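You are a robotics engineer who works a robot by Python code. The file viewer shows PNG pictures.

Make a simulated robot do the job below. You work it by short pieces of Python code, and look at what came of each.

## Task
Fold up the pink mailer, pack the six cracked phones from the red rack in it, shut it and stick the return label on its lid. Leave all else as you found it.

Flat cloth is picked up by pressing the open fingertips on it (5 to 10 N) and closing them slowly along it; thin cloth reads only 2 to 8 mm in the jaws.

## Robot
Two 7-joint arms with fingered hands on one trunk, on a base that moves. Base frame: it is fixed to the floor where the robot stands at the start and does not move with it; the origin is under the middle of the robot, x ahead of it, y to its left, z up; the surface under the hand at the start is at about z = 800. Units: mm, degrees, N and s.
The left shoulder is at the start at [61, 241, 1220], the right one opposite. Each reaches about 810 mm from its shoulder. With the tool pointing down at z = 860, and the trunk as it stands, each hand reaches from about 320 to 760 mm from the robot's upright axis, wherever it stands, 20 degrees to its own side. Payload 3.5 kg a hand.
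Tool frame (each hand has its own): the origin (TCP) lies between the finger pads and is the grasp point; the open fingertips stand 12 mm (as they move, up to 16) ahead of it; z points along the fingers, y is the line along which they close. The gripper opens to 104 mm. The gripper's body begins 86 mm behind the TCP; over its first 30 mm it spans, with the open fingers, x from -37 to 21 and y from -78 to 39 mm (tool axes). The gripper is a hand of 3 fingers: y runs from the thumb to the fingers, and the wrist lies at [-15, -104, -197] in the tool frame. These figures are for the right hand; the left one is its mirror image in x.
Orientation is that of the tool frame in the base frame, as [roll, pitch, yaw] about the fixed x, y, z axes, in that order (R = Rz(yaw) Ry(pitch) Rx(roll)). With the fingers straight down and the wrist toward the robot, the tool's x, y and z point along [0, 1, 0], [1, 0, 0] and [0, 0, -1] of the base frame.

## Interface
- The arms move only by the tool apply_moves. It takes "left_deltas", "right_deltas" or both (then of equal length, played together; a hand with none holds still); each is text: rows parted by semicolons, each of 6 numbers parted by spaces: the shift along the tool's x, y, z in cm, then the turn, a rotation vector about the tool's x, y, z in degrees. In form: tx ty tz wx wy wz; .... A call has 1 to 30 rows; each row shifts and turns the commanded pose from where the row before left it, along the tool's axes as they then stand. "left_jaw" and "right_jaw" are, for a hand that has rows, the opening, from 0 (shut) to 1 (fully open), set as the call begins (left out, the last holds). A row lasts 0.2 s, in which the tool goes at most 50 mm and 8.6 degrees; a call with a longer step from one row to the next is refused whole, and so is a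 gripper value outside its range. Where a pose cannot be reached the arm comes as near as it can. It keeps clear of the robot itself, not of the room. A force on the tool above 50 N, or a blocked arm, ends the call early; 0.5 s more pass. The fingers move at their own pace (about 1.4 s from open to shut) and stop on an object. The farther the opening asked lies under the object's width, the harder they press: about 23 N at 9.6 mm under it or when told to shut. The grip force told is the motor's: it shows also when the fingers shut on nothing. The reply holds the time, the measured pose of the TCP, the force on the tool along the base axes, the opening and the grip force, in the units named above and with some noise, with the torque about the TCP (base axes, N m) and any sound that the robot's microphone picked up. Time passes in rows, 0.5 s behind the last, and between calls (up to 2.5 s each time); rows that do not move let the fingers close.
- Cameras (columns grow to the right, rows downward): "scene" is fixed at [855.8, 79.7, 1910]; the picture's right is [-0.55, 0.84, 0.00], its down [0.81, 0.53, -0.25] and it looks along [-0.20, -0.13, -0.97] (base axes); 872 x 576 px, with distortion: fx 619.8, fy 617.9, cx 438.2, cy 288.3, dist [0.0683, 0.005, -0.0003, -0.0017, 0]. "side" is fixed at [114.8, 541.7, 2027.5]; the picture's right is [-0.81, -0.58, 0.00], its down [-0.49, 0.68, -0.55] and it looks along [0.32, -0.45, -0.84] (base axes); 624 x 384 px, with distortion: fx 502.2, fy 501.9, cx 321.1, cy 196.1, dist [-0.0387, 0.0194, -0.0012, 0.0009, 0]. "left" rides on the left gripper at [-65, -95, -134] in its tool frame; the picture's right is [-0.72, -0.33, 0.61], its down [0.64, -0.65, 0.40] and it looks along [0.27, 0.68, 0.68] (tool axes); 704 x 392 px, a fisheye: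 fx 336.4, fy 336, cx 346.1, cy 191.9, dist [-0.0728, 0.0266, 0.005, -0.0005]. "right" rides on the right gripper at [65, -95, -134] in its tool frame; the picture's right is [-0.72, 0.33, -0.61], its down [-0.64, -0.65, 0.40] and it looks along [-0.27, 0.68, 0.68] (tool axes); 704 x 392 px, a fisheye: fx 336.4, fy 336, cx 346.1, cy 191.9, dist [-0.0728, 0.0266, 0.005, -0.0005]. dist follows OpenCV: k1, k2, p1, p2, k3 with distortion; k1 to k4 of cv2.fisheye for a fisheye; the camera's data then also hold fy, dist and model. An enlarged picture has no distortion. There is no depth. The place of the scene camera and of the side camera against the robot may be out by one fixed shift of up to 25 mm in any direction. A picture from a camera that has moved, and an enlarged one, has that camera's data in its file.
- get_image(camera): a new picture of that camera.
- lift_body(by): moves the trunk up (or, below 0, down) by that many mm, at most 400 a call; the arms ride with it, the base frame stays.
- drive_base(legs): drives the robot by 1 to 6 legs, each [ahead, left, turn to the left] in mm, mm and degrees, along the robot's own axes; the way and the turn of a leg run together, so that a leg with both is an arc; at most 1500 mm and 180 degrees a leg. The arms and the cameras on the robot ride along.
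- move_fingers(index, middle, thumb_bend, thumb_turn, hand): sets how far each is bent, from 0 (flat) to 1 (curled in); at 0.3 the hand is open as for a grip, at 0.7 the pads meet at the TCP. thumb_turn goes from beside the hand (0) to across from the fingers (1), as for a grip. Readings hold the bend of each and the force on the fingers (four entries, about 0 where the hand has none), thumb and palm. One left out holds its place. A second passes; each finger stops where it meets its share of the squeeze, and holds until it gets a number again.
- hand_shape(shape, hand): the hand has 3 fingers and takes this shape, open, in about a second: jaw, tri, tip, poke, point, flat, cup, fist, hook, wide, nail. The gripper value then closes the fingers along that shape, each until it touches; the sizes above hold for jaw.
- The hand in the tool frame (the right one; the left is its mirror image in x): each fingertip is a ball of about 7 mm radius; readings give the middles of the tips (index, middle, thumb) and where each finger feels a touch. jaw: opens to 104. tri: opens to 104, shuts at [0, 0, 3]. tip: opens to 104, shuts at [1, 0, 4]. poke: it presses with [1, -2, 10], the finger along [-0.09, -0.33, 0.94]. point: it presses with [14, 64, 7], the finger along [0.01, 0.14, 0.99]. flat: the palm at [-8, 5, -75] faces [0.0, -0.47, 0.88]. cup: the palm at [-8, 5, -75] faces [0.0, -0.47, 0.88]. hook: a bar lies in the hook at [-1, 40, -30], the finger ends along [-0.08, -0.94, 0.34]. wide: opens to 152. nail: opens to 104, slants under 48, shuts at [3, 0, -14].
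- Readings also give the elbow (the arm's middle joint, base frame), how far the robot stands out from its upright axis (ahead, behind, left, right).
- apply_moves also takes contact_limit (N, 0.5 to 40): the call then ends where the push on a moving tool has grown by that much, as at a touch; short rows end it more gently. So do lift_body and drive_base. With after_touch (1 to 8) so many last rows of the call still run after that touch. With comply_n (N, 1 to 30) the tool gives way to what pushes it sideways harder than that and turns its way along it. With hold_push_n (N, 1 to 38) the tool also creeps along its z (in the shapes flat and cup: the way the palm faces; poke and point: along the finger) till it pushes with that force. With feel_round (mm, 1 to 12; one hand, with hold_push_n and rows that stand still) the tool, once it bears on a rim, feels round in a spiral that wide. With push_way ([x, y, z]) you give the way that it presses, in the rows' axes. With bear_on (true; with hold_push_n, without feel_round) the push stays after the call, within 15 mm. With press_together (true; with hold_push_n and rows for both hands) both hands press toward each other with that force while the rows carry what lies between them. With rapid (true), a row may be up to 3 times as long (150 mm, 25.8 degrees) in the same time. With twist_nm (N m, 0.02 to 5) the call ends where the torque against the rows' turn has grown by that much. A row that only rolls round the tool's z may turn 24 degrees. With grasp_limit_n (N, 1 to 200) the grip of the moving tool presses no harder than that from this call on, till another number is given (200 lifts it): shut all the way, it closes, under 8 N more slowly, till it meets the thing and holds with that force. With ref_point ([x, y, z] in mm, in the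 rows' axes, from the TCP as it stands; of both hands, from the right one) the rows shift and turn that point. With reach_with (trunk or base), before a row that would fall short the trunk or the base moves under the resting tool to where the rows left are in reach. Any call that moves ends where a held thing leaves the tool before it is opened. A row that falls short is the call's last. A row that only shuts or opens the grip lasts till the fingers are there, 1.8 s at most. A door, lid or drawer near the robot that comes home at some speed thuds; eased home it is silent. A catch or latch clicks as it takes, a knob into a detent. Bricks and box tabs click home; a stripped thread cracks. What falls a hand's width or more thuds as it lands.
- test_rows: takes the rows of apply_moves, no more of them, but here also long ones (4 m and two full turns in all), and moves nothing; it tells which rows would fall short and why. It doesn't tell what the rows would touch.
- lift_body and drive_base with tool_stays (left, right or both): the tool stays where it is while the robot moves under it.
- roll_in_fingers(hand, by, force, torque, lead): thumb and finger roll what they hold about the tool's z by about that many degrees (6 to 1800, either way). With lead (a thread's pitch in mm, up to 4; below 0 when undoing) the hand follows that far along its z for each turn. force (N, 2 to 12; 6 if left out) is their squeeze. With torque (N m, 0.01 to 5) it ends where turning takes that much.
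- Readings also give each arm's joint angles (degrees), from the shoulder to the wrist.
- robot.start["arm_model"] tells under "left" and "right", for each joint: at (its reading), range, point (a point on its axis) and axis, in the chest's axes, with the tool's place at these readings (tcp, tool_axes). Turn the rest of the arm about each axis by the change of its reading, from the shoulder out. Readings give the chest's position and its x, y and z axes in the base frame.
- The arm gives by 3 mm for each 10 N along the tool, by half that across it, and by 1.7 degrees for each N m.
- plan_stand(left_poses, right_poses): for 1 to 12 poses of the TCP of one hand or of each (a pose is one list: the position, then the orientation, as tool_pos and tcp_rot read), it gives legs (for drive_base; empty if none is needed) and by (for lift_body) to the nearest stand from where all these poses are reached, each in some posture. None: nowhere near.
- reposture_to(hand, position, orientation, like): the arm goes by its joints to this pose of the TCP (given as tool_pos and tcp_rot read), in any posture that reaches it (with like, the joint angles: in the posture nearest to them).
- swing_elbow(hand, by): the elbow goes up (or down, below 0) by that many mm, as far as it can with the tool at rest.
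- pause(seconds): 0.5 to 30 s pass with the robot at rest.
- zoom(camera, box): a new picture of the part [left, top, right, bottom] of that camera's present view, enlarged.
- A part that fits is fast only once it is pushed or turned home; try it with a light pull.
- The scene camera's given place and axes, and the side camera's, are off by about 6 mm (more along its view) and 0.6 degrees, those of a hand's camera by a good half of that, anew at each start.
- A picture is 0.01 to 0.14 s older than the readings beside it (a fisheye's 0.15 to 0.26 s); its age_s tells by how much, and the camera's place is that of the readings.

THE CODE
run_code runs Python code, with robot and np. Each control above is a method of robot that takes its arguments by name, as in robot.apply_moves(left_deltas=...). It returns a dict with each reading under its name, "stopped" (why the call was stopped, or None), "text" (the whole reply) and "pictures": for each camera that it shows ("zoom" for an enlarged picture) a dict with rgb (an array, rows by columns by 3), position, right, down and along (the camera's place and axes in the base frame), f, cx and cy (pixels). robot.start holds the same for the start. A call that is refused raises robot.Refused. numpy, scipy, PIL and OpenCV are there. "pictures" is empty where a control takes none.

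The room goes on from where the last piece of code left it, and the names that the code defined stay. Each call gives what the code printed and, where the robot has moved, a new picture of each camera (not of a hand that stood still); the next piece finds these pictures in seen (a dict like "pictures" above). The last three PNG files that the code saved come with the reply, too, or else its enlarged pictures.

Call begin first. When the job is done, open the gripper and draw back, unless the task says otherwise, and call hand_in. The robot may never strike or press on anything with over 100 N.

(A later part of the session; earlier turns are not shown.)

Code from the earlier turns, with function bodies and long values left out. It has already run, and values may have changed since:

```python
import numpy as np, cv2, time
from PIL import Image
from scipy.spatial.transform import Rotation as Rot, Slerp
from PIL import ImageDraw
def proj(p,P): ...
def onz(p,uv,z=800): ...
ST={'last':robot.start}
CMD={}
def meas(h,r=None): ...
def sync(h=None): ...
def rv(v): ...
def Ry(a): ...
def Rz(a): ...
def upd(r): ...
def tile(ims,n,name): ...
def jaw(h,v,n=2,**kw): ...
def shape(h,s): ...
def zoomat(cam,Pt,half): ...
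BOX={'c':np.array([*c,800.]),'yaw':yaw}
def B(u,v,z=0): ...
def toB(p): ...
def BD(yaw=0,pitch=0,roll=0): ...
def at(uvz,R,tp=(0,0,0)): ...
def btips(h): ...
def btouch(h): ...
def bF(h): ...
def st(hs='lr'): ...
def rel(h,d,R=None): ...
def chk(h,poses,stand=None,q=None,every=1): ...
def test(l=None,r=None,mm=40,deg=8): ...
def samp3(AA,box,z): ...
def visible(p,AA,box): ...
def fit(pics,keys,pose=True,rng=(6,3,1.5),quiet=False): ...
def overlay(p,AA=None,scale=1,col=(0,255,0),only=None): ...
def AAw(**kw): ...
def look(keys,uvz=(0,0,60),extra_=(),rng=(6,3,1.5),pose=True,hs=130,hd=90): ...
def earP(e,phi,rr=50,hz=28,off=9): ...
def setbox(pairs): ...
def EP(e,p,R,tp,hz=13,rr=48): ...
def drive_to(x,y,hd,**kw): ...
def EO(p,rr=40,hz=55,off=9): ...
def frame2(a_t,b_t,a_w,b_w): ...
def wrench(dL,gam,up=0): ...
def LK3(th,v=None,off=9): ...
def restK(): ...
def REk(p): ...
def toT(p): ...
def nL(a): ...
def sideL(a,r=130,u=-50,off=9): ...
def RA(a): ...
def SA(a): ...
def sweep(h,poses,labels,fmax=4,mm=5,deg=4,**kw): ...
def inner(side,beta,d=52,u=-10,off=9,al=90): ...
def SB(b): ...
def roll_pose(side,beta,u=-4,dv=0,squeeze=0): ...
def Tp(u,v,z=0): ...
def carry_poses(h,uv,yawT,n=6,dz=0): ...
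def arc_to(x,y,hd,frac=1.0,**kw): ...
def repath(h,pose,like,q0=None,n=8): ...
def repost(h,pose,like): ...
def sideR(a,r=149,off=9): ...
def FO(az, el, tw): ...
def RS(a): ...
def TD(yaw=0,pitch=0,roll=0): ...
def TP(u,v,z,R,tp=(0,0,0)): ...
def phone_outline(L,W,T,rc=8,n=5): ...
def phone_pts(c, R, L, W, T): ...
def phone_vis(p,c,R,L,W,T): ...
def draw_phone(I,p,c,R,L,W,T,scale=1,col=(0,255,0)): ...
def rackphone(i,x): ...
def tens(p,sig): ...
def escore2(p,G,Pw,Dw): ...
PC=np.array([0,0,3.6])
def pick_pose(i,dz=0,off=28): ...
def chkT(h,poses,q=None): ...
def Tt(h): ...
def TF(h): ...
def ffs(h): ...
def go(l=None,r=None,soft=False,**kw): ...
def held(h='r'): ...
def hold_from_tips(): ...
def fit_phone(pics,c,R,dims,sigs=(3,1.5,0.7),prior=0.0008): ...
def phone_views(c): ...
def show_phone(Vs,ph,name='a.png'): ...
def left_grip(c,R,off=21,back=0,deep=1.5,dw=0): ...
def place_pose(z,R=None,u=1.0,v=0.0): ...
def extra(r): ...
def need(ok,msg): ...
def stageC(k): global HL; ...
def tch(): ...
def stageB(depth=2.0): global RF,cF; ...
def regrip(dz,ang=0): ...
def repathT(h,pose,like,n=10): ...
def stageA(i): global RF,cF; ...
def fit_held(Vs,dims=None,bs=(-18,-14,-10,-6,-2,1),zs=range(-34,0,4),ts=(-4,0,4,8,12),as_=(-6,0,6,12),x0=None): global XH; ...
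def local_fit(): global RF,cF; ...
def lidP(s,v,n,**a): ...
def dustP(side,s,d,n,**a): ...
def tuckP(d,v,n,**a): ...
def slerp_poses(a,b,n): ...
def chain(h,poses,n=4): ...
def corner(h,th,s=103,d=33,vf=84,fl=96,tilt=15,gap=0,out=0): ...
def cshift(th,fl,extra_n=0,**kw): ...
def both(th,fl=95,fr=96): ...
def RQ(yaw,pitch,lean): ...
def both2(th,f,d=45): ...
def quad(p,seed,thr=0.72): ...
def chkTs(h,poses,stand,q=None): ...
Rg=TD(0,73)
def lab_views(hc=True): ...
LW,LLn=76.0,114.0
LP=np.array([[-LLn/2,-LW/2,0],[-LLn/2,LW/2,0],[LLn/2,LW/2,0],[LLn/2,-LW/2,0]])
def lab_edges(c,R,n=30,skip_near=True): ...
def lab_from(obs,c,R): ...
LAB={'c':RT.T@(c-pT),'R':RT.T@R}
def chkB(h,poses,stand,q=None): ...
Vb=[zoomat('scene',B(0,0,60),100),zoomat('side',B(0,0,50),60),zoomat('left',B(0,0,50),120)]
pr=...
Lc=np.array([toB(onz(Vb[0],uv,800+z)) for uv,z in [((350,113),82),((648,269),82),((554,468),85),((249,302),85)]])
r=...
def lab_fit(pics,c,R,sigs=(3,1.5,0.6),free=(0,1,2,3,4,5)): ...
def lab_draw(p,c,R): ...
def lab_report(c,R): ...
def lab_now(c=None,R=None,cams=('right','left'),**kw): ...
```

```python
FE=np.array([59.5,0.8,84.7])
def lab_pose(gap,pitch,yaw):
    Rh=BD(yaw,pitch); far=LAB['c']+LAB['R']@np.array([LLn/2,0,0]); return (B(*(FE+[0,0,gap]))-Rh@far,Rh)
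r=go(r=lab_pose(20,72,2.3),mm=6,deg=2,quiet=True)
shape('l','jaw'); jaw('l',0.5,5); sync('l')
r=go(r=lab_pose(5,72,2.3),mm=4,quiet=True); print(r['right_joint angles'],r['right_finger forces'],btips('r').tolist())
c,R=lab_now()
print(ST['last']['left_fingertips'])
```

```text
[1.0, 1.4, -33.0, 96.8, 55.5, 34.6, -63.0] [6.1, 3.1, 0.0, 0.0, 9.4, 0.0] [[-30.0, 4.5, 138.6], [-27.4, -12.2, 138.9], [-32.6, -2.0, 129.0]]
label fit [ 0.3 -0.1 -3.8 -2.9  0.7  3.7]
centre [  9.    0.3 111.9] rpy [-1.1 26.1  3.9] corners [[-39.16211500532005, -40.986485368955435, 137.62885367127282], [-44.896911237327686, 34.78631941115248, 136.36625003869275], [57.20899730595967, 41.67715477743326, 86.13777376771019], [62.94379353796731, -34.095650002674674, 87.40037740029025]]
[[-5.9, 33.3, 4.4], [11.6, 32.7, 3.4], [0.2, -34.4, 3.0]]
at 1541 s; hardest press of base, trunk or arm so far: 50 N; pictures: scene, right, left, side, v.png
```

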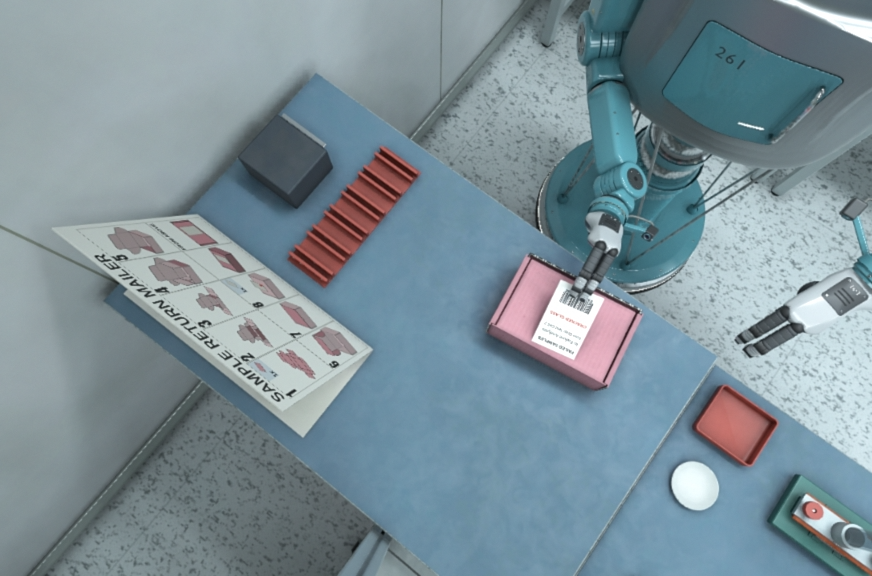

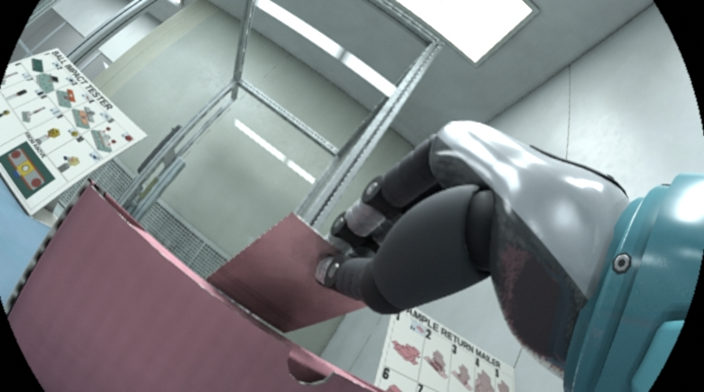

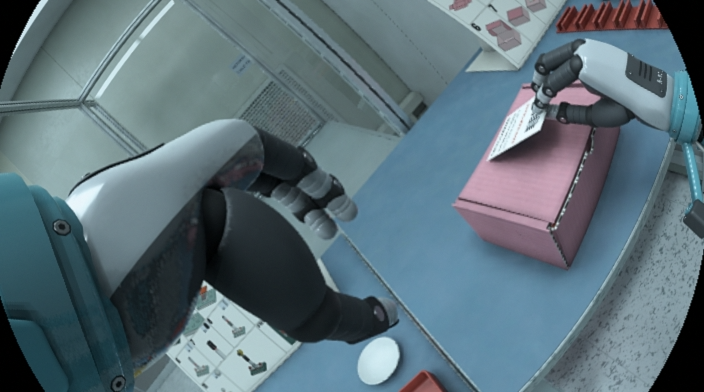

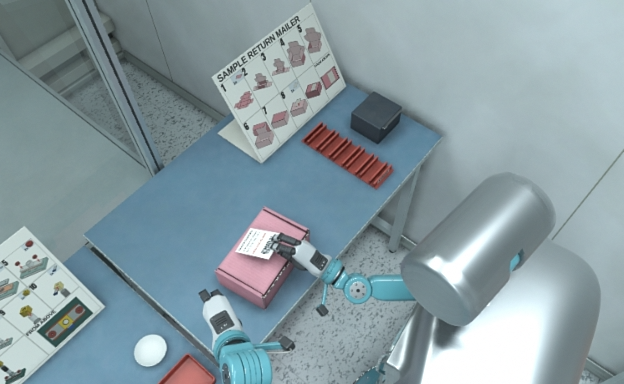

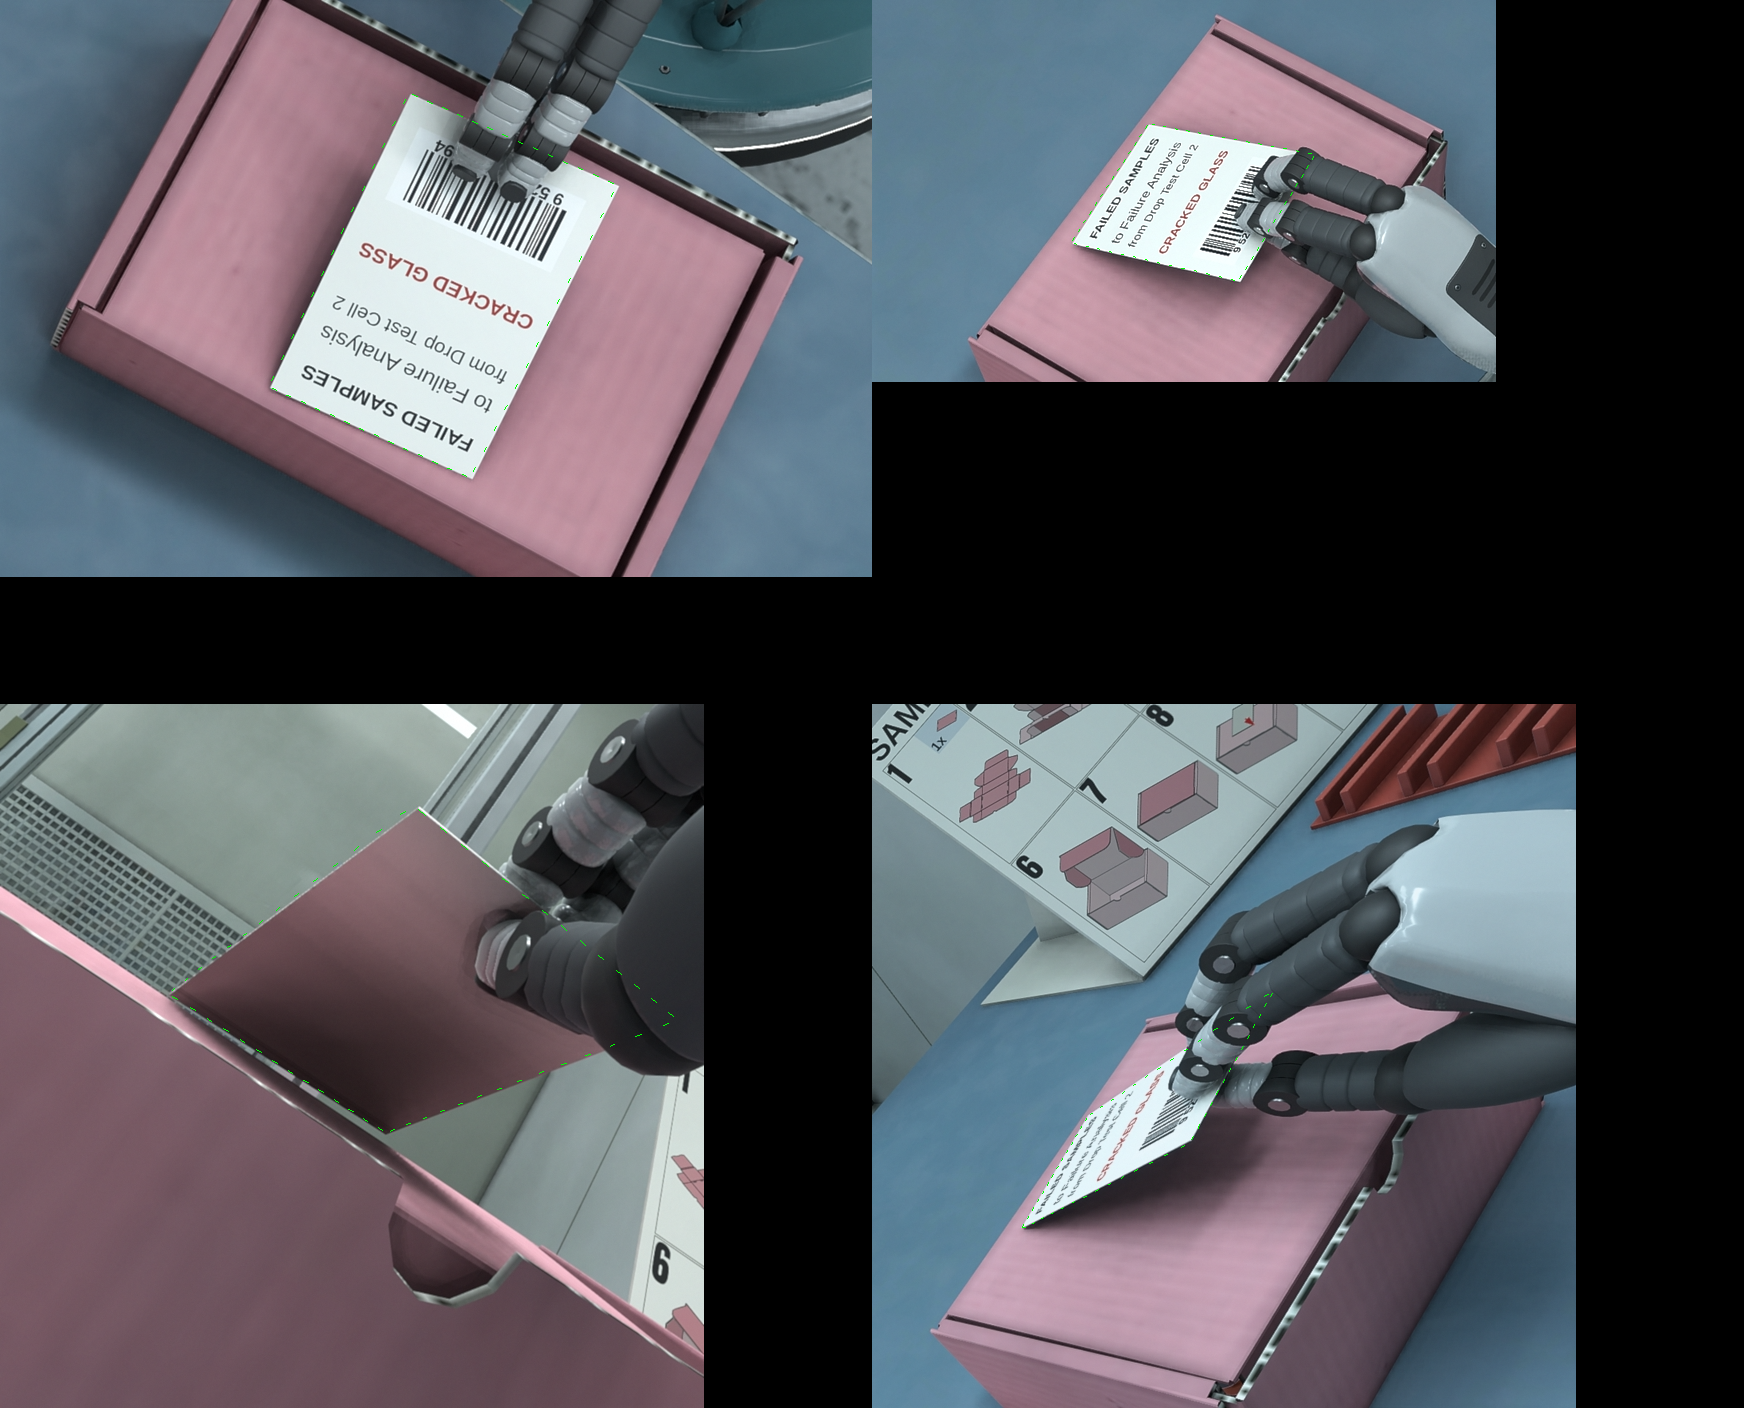

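```python
r=go(r=lab_pose(3,72,-1.0),mm=3,deg=1.5,quiet=True)
r=go(r=lab_pose(-3,72,-1.0),mm=2,quiet=True); print(r['right_joint angles'],r['right_finger forces'],btips('r').tolist(),bF('r'))
pT,RT=meas('r'); c,R=lab_now(B(7.5,0.8,108),Rz(BOX['yaw'])@Ry(24))
TH=np.array([0.2,-34.4,3.0]); Rth=BD(-75,25)
pl=[at((20,150,200),BD(-55,22),TH),at((57,20,150),Rth,TH),at((56,0.8,110),Rth,TH)]
chk('l',chain('l',pl,3),every=2); test(l=pl)
```

```text
[1.1, -1.3, -32.9, 94.3, 54.2, 37.5, -64.1] [6.3, 3.1, 0.0, 0.0, 9.2, 0.1] [[-29.7, 5.0, 133.8], [-28.8, -12.7, 134.4], [-32.6, -1.3, 124.2]] [-1.2 -0.1 -0.5]
label fit [ 2.6 -0.5  3.  -0.3  0.7  0.9]
centre [ 11.1   0.3 109.7] rpy [ 0.1 24.7  0.9] corners [[-40.11116263669117, -38.57656484673559, 133.48533521807823], [-41.2910320498033, 37.414095482877435, 133.65101816040496], [62.247733250776434, 39.12563428564539, 85.97718136328852], [63.42760266388856, -36.865026043967646, 85.8114984209618]]
l [-36 193 233] err 0 0 q [ 39  39 -26 125  46 -70  15] elbow [-325  474  230] wrist [-164  302  381]
l [ 37 125 216] err 0 0 q [ 52  25 -33  95  64 -63 -18] elbow [-263  409  241] wrist [-48 273 359]
l [ 56  36 183] err 0 0 q [ 57  11 -36  72  73 -60 -40] elbow [-232  334  249] wrist [  5 204 321]
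l [ 64 -15 154] err 0 0 q [ 61   1 -36  52  78 -59 -57] elbow [-219  280  266] wrist [ 33 160 289]
l [ 64 -28 127] err 0 0 q [ 61  -2 -36  47  79 -56 -62] elbow [-222  265  263] wrist [ 32 148 262]
['every row is in reach']
at 1543 s; hardest press of base, trunk or arm so far: 50 N; pictures: scene, right, side, v.png
```

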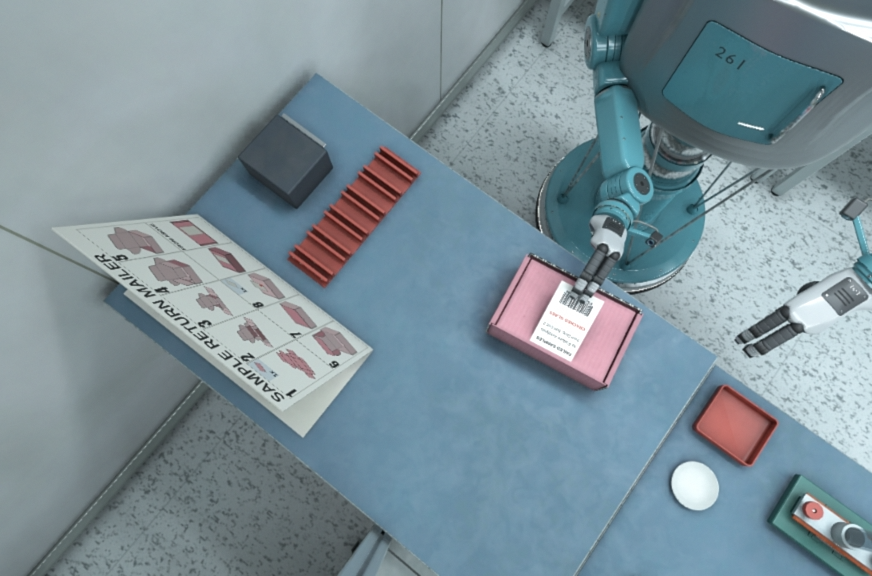

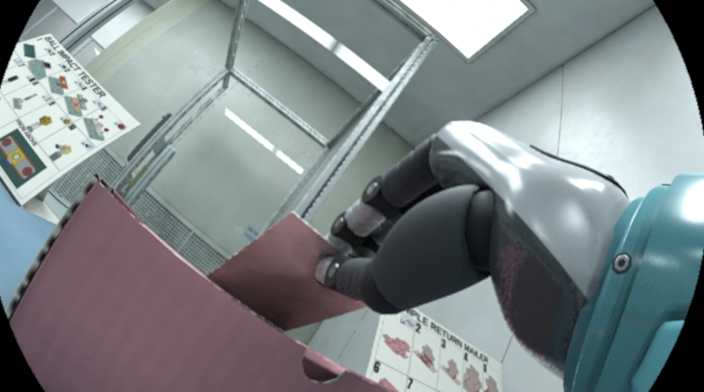

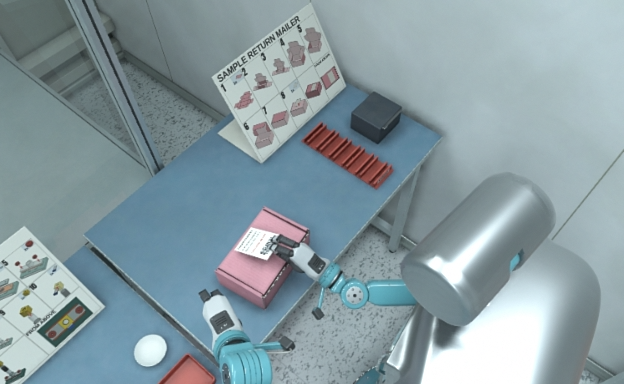

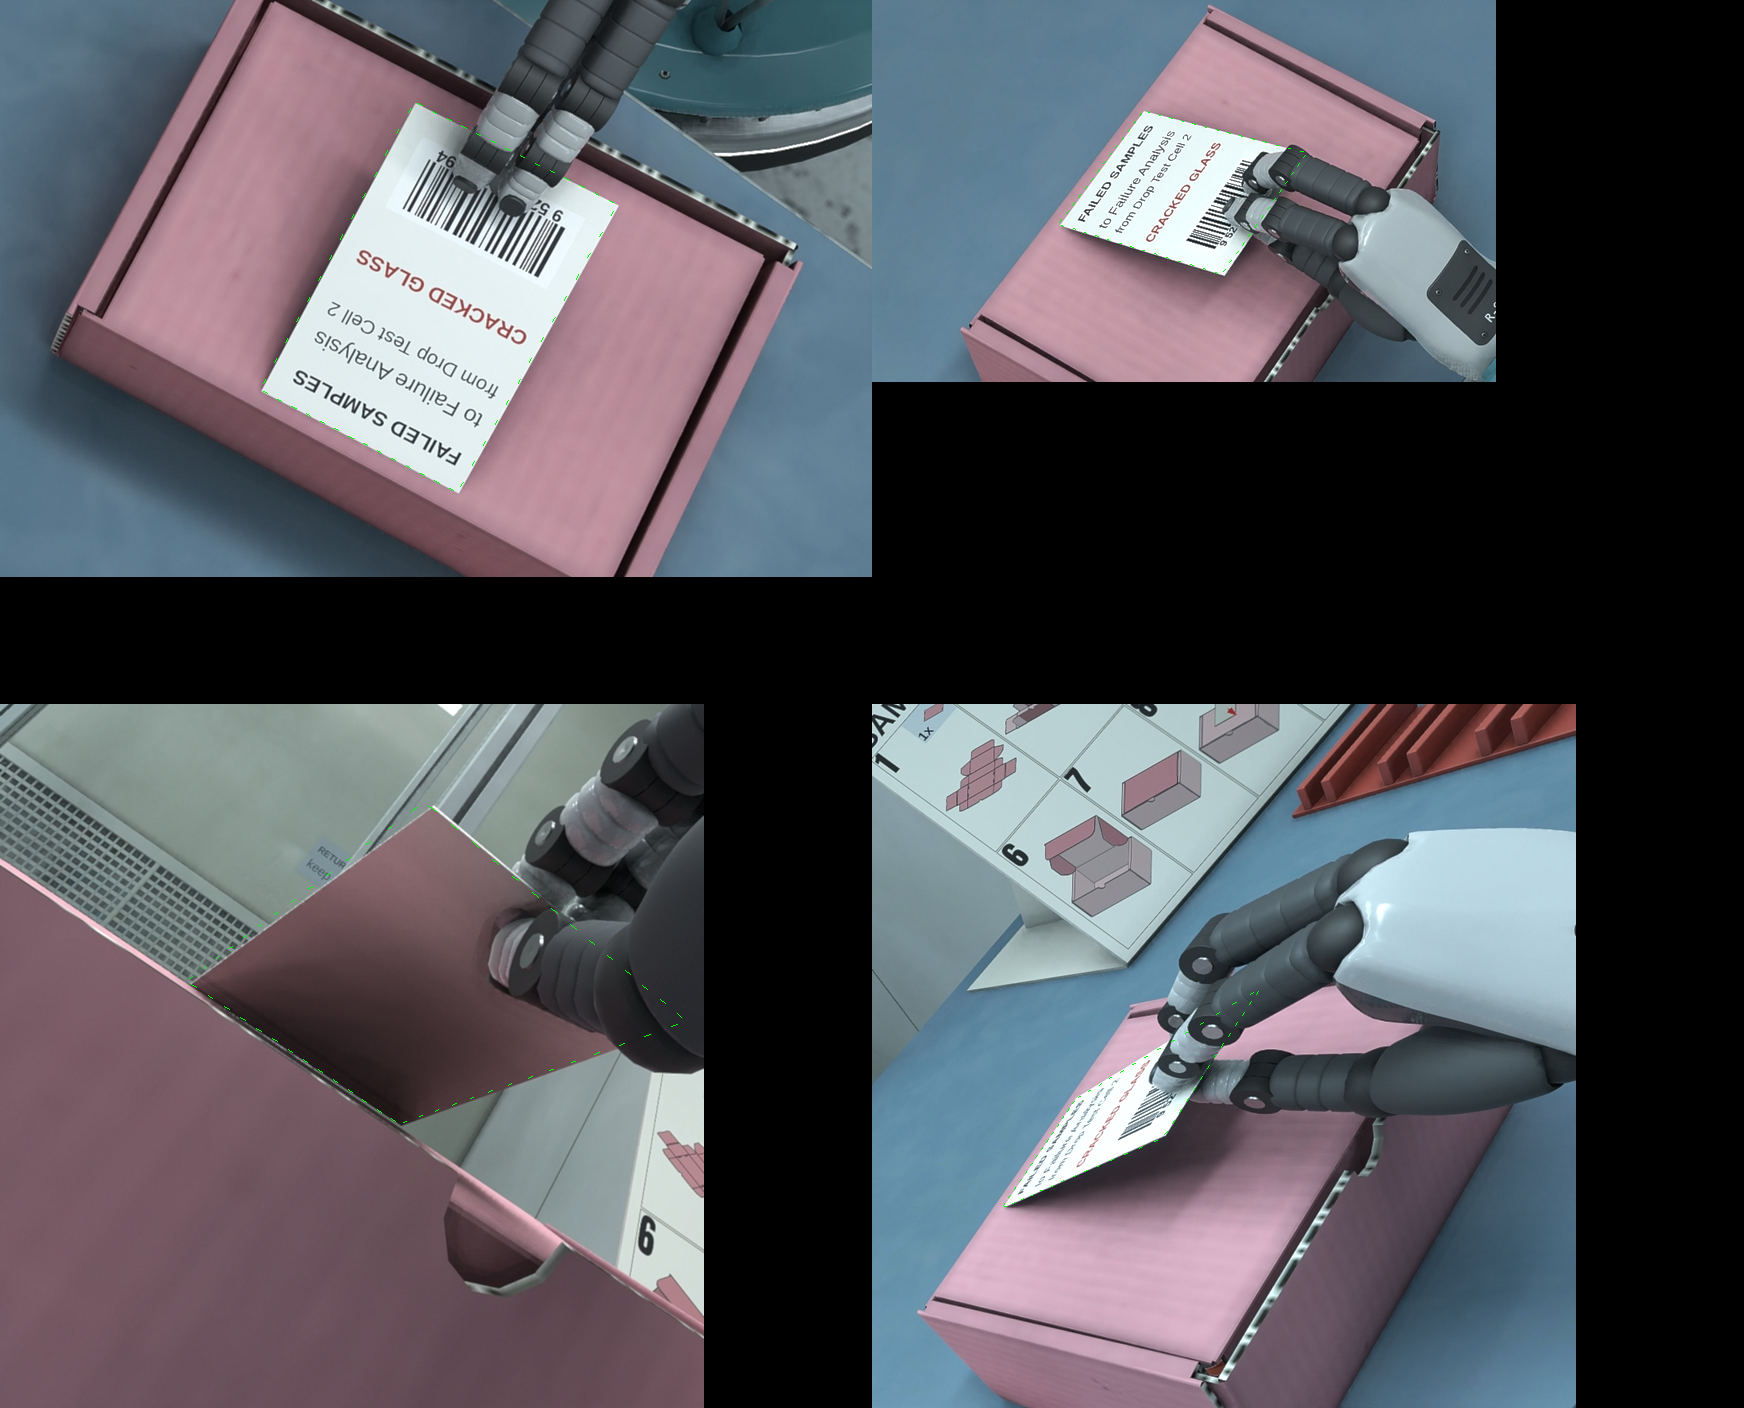

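```python
pc0=toB(CMD['r'][0]+CMD['r'][1]@PC); print(pc0)
def pinch_at(t,pitch,uf=59.0,v=None): return at((uf-102.8*np.cos(np.radians(t)),pc0[1]+0.8 if v is None else v,86+102.8*np.sin(np.radians(t))),BD(-1,pitch),PC)
for t,pi,uf in [(23,69,60.5),(20,64,59.5),(17,60,59.5),(14.5,56,59.5)]:
    r=go(r=pinch_at(t,pi,uf),mm=2,deg=1.5,quiet=True); print(t,r['right_finger forces'],bF('r'),r['right_joint angles'],extra(r))
    if np.linalg.norm(bF('r'))>3.5 or r['stopped']: break
c,R=lab_now(B(59.5-57*np.cos(np.radians(t)),0.8,86+57*np.sin(np.radians(t))),Rz(BOX['yaw'])@Ry(t)); st('r')
```

```text
[-30.4  -0.4 129.4]
23 [5.8, 3.5, 0.1, 0.0, 9.3, 0.0] [-0.4 -0.5  0.9] [0.2, -1.2, -33.3, 96.8, 60.4, 35.8, -70.3] []
20 [6.0, 3.8, 0.0, 0.0, 9.6, 0.0] [0.5 0.1 0. ] [-0.4, -0.3, -34.4, 101.1, 74.8, 34.4, -84.0] []
17 [6.3, 3.7, 0.0, 0.0, 9.6, 0.0] [-0.  -0.1  0.2] [-0.5, 0.0, -34.8, 103.4, 84.8, 34.3, -93.5] []
14.5 [7.5, 3.0, 0.1, 0.0, 9.7, 0.0] [0.6 0.5 0.9] [1.4, 2.2, -37.5, 105.3, 96.4, 38.2, -102.1] []
label fit [-0.4 -0.6 -0.7  0.2 -0.1 -1.4]
centre [ 3.8  0.2 99.7] rpy [-0.2 14.4 -1.4] corners [[-52.34641263984693, -36.372202731395866, 114.01964626881248], [-50.48401201509006, 39.60466736926473, 113.80360548504812], [59.876569298925254, 36.81856140710502, 85.36455301137697], [58.014168674168445, -39.15830869355558, 85.58059379514133]]
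r tcp [-41.4   0.8 113.1] tips [[-36.0, 6.5, 113.9], [-36.2, -10.5, 115.6], [-43.1, 2.4, 106.2]] F [0.6 0.5 0.9] ff [7.5, 3.0, 0.1, 0.0, 9.7, 0.0] touch [array([-37.1,   7.1, 110.7]), array([-36. , -12. , 110.1]), array([-43.8,   1.2, 110.9])]
at 1547 s; hardest press of base, trunk or arm so far: 50 N; pictures: scene, right, side, v.png
```

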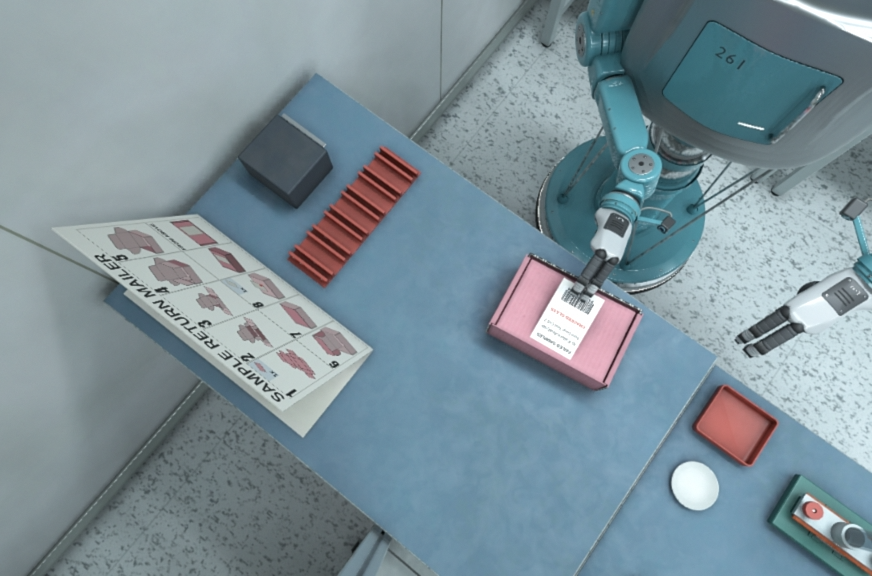

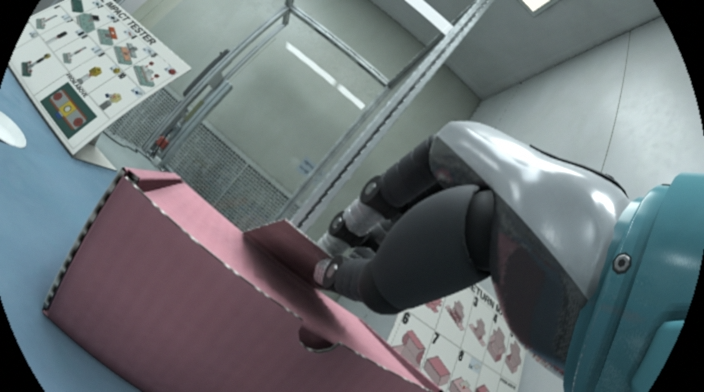

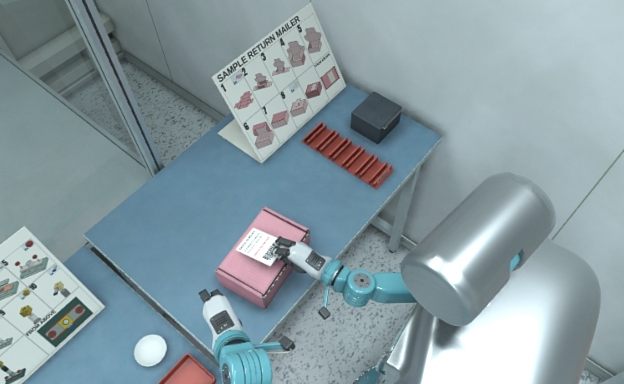

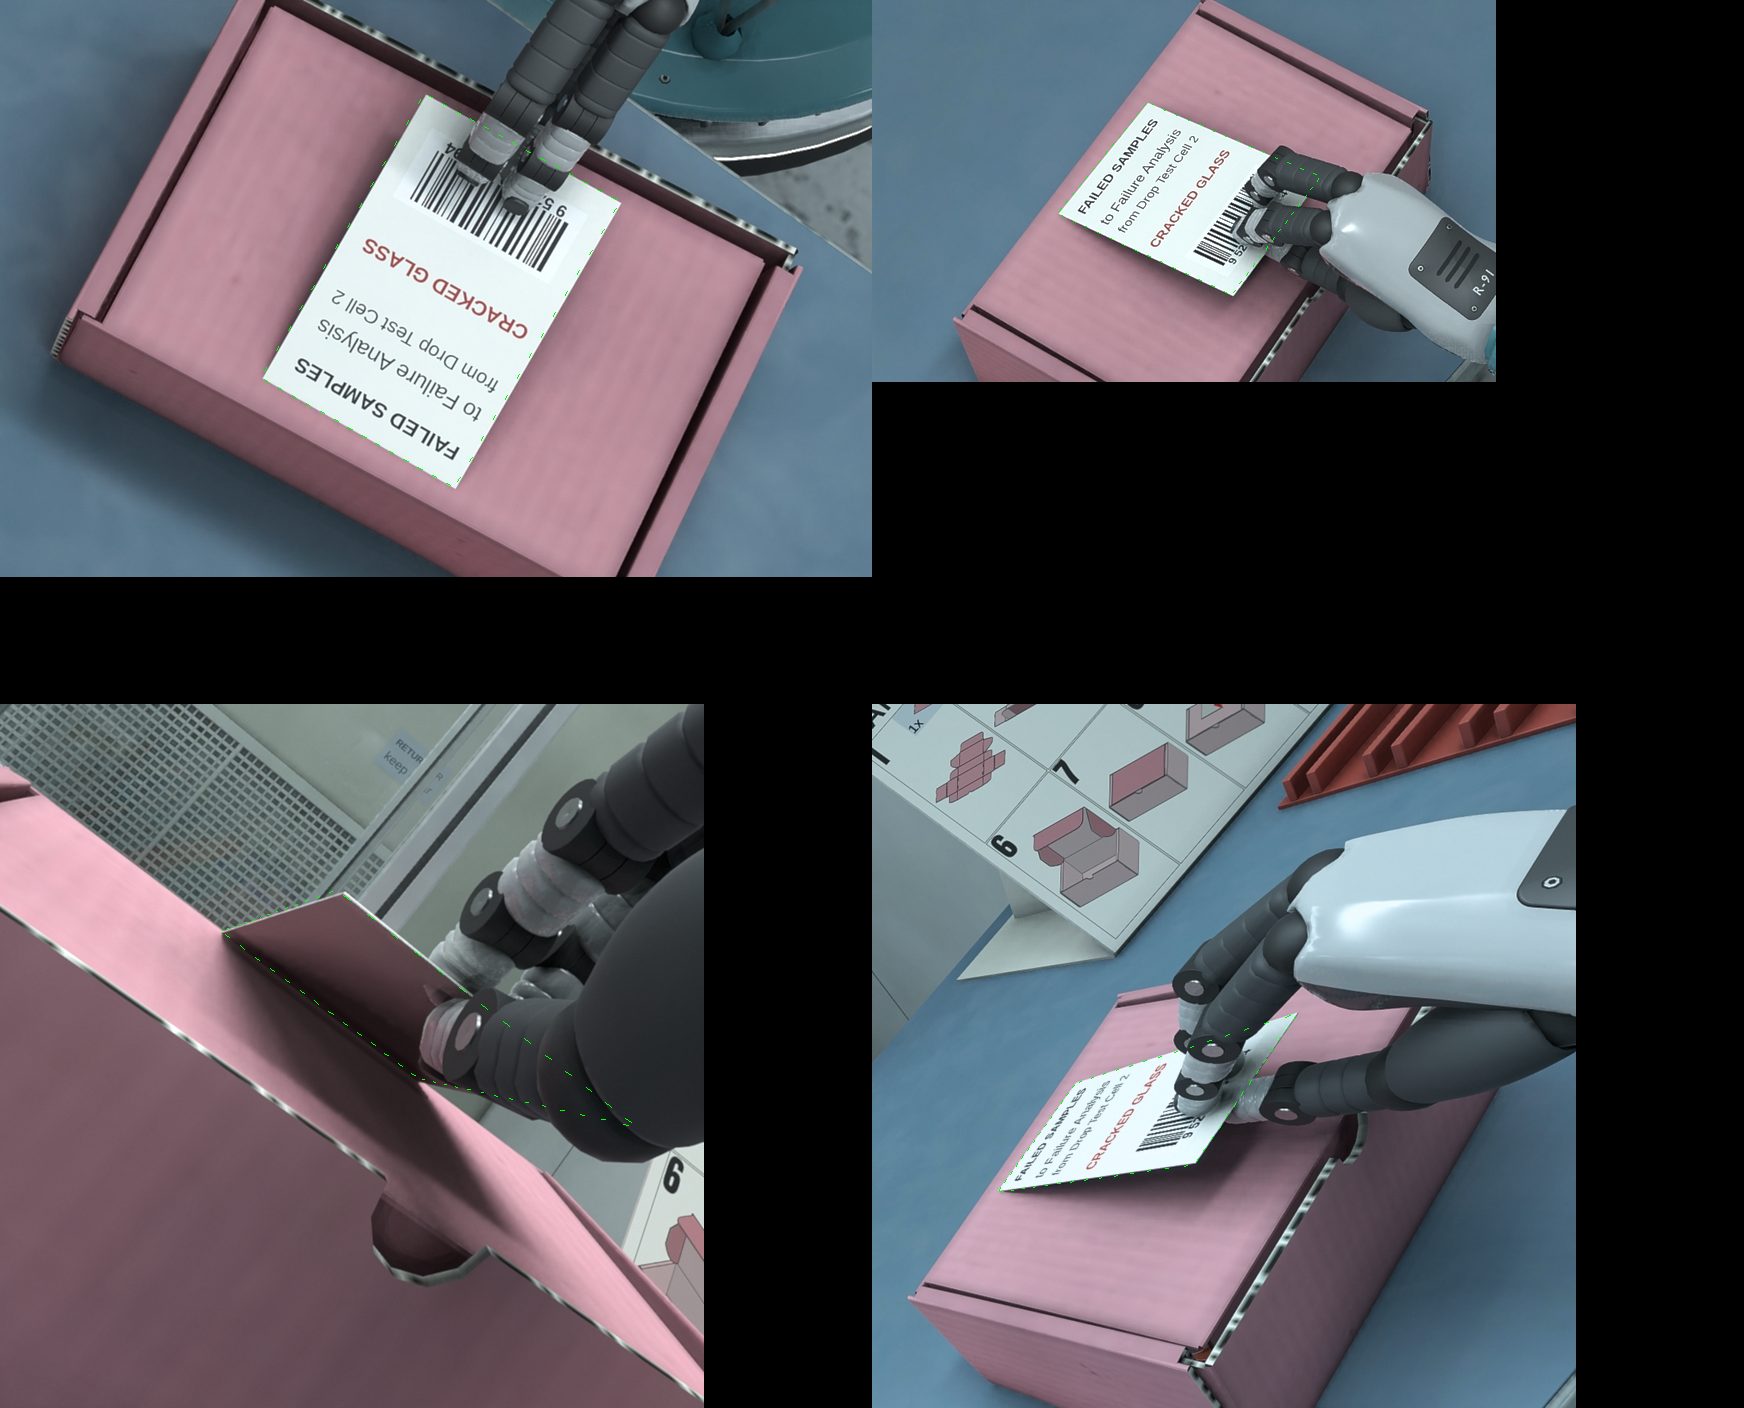

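```python
pl=[at((20,150,200),BD(-55,22),TH),at((54,20,150),Rth,TH),at((54,-0.5,108),Rth,TH)]
need(test(l=pl),'reach')
for ps in pl:
    r=go(l=ps,mm=15,quiet=True); print(r['left_joint angles'],btips('l')[2],toB(r['left_elbow']))
c,R=lab_now(c,R,cams=('right',))
far=toB(c+R@[LLn/2,0,0]); print('far edge',far)
err=np.array([54,-0.5,108])-btips('l')[2]; print('thumb err',err)
```

```text
['every row is in reach']
[52.9, 26.9, -35.2, 94.6, 65.2, -60.3, -16.6] [ 19.6 150.9 198.7] [-260.9  417.5  245.8]
[62.4, 3.5, -39.5, 56.3, 80.5, -58.3, -53.3] [ 55.2  19.6 149.4] [-217.5  296.7  270. ]
[61.3, -1.4, -39.2, 46.9, 81.0, -54.6, -61.2] [ 55.3  -0.  109.2] [-221.8  268.3  263.4]
label fit [-0.2 -0.5  0.3  0.1 -0.3  0.1]
centre [  3.6  -0.2 100. ] rpy [-0.1 14.1 -1.4] corners [[-52.53117152294692, -36.891255749194016, 113.93728111937558], [-50.70822886236168, 39.08681149879561, 113.83639843411514], [59.81822353198901, 36.398040518898945, 86.03938723260318], [57.99528087140384, -39.58002672909069, 86.14026991786362]]
far edge [58.9 -1.6 86.1]
thumb err [-1.3 -0.5 -1.2]
at 1555 s; hardest press of base, trunk or arm so far: 50 N; pictures: scene, left, side, v.png
```

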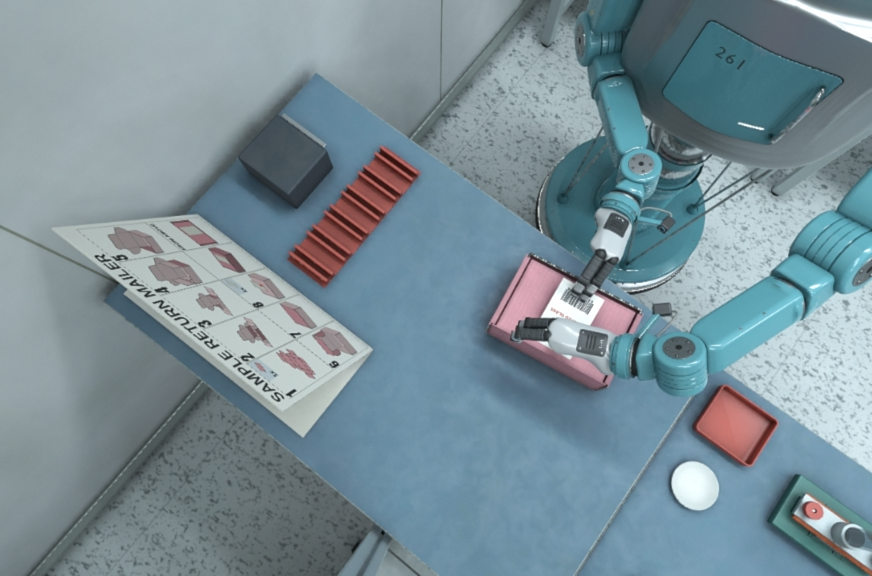

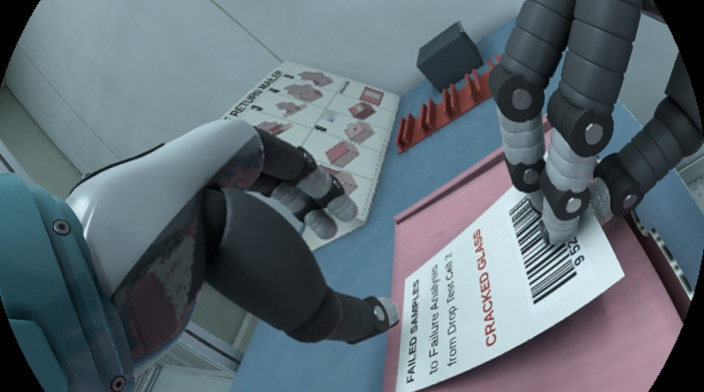

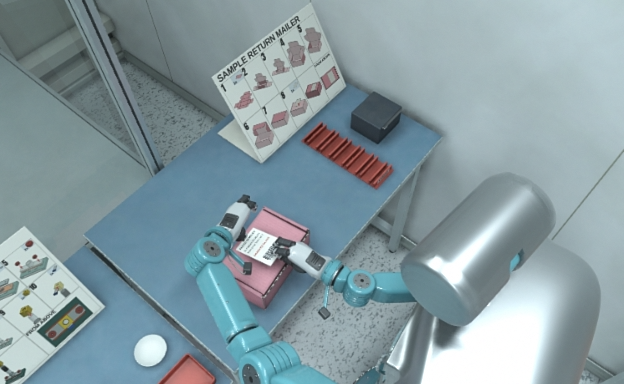

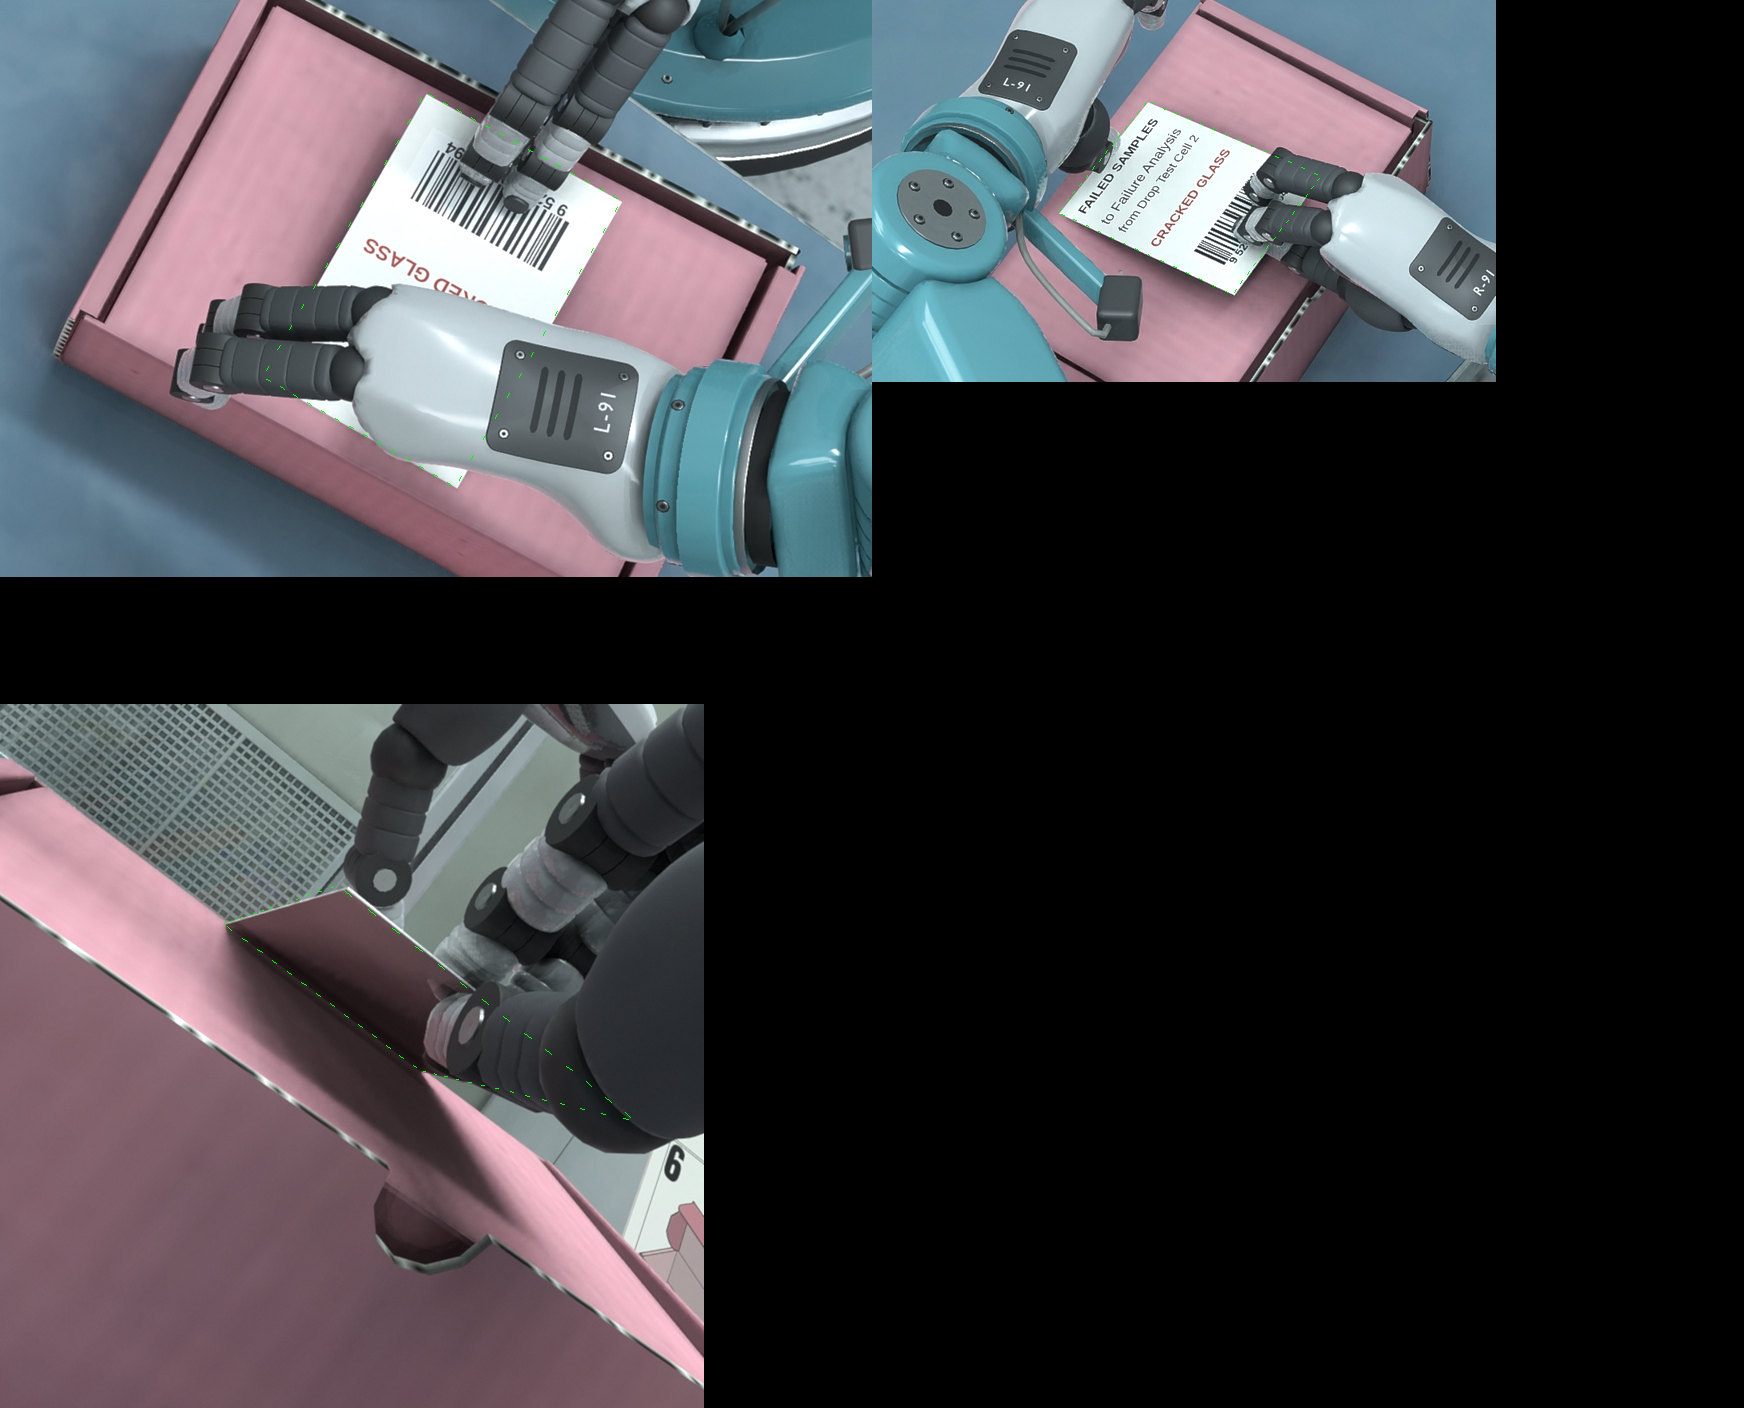

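```python
for z in [98,96,95,94,93,92,91,90]:
    r=go(l=at((52.3,-1.5,z-1.2),Rth,TH),mm=3,quiet=True); ff=r['left_finger forces']; print(z,btips('l')[2],ff,btouch('l'))
    if ff[4]>0.9: break
zl=z
r=go(r=rel('r',(0,-2.2,0)),mm=1,quiet=True); st()
c,R=lab_now(c,R)
```

```text
98 [53.4 -2.  98.3] [0.0, 0.0, 0.0, 0.0, 1.7, 0.1] [None, None, array([49.5, -3.8, 89. ])]
l tcp [ 60.9 -31.  115.2] tips [[63.5, -63.5, 125.2], [80.1, -58.1, 125.9], [54.1, -3.0, 98.9]] F [0.  0.3 2.2] ff [0.0, 0.0, 0.0, 0.0, 1.4, 0.1] touch [None, None, array([49. , -4.6, 88.3])]
r tcp [-42.8  -1.6 113. ] tips [[-37.4, 4.0, 113.8], [-37.6, -13.0, 115.5], [-43.8, -2.0, 105.5]] F [-0.6  0.   1. ] ff [8.1, 2.4, 0.1, 0.1, 10.0, 0.0] touch [array([-39.2,   3.9, 110.2]), array([-39.2, -13.1, 110.2]), array([-45. ,  -1.8, 110.9])]
label fit [ 0.2 -1.5 -1.1 -0.1  0.2  0.5]
centre [ 3.6 -1.8 98.9] rpy [-0.  14.3 -0.9] corners [[-52.21102803517893, -38.92104135899269, 112.97505093333244], [-51.08911333236041, 37.070655123882005, 112.9169729319044], [59.36247260633008, 35.41845501502033, 84.74398234822057], [58.24055790351163, -40.573241467854366, 84.80206034964861]]
at 1556 s; hardest press of base, trunk or arm so far: 50 N; pictures: scene, left, side, v.png
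```

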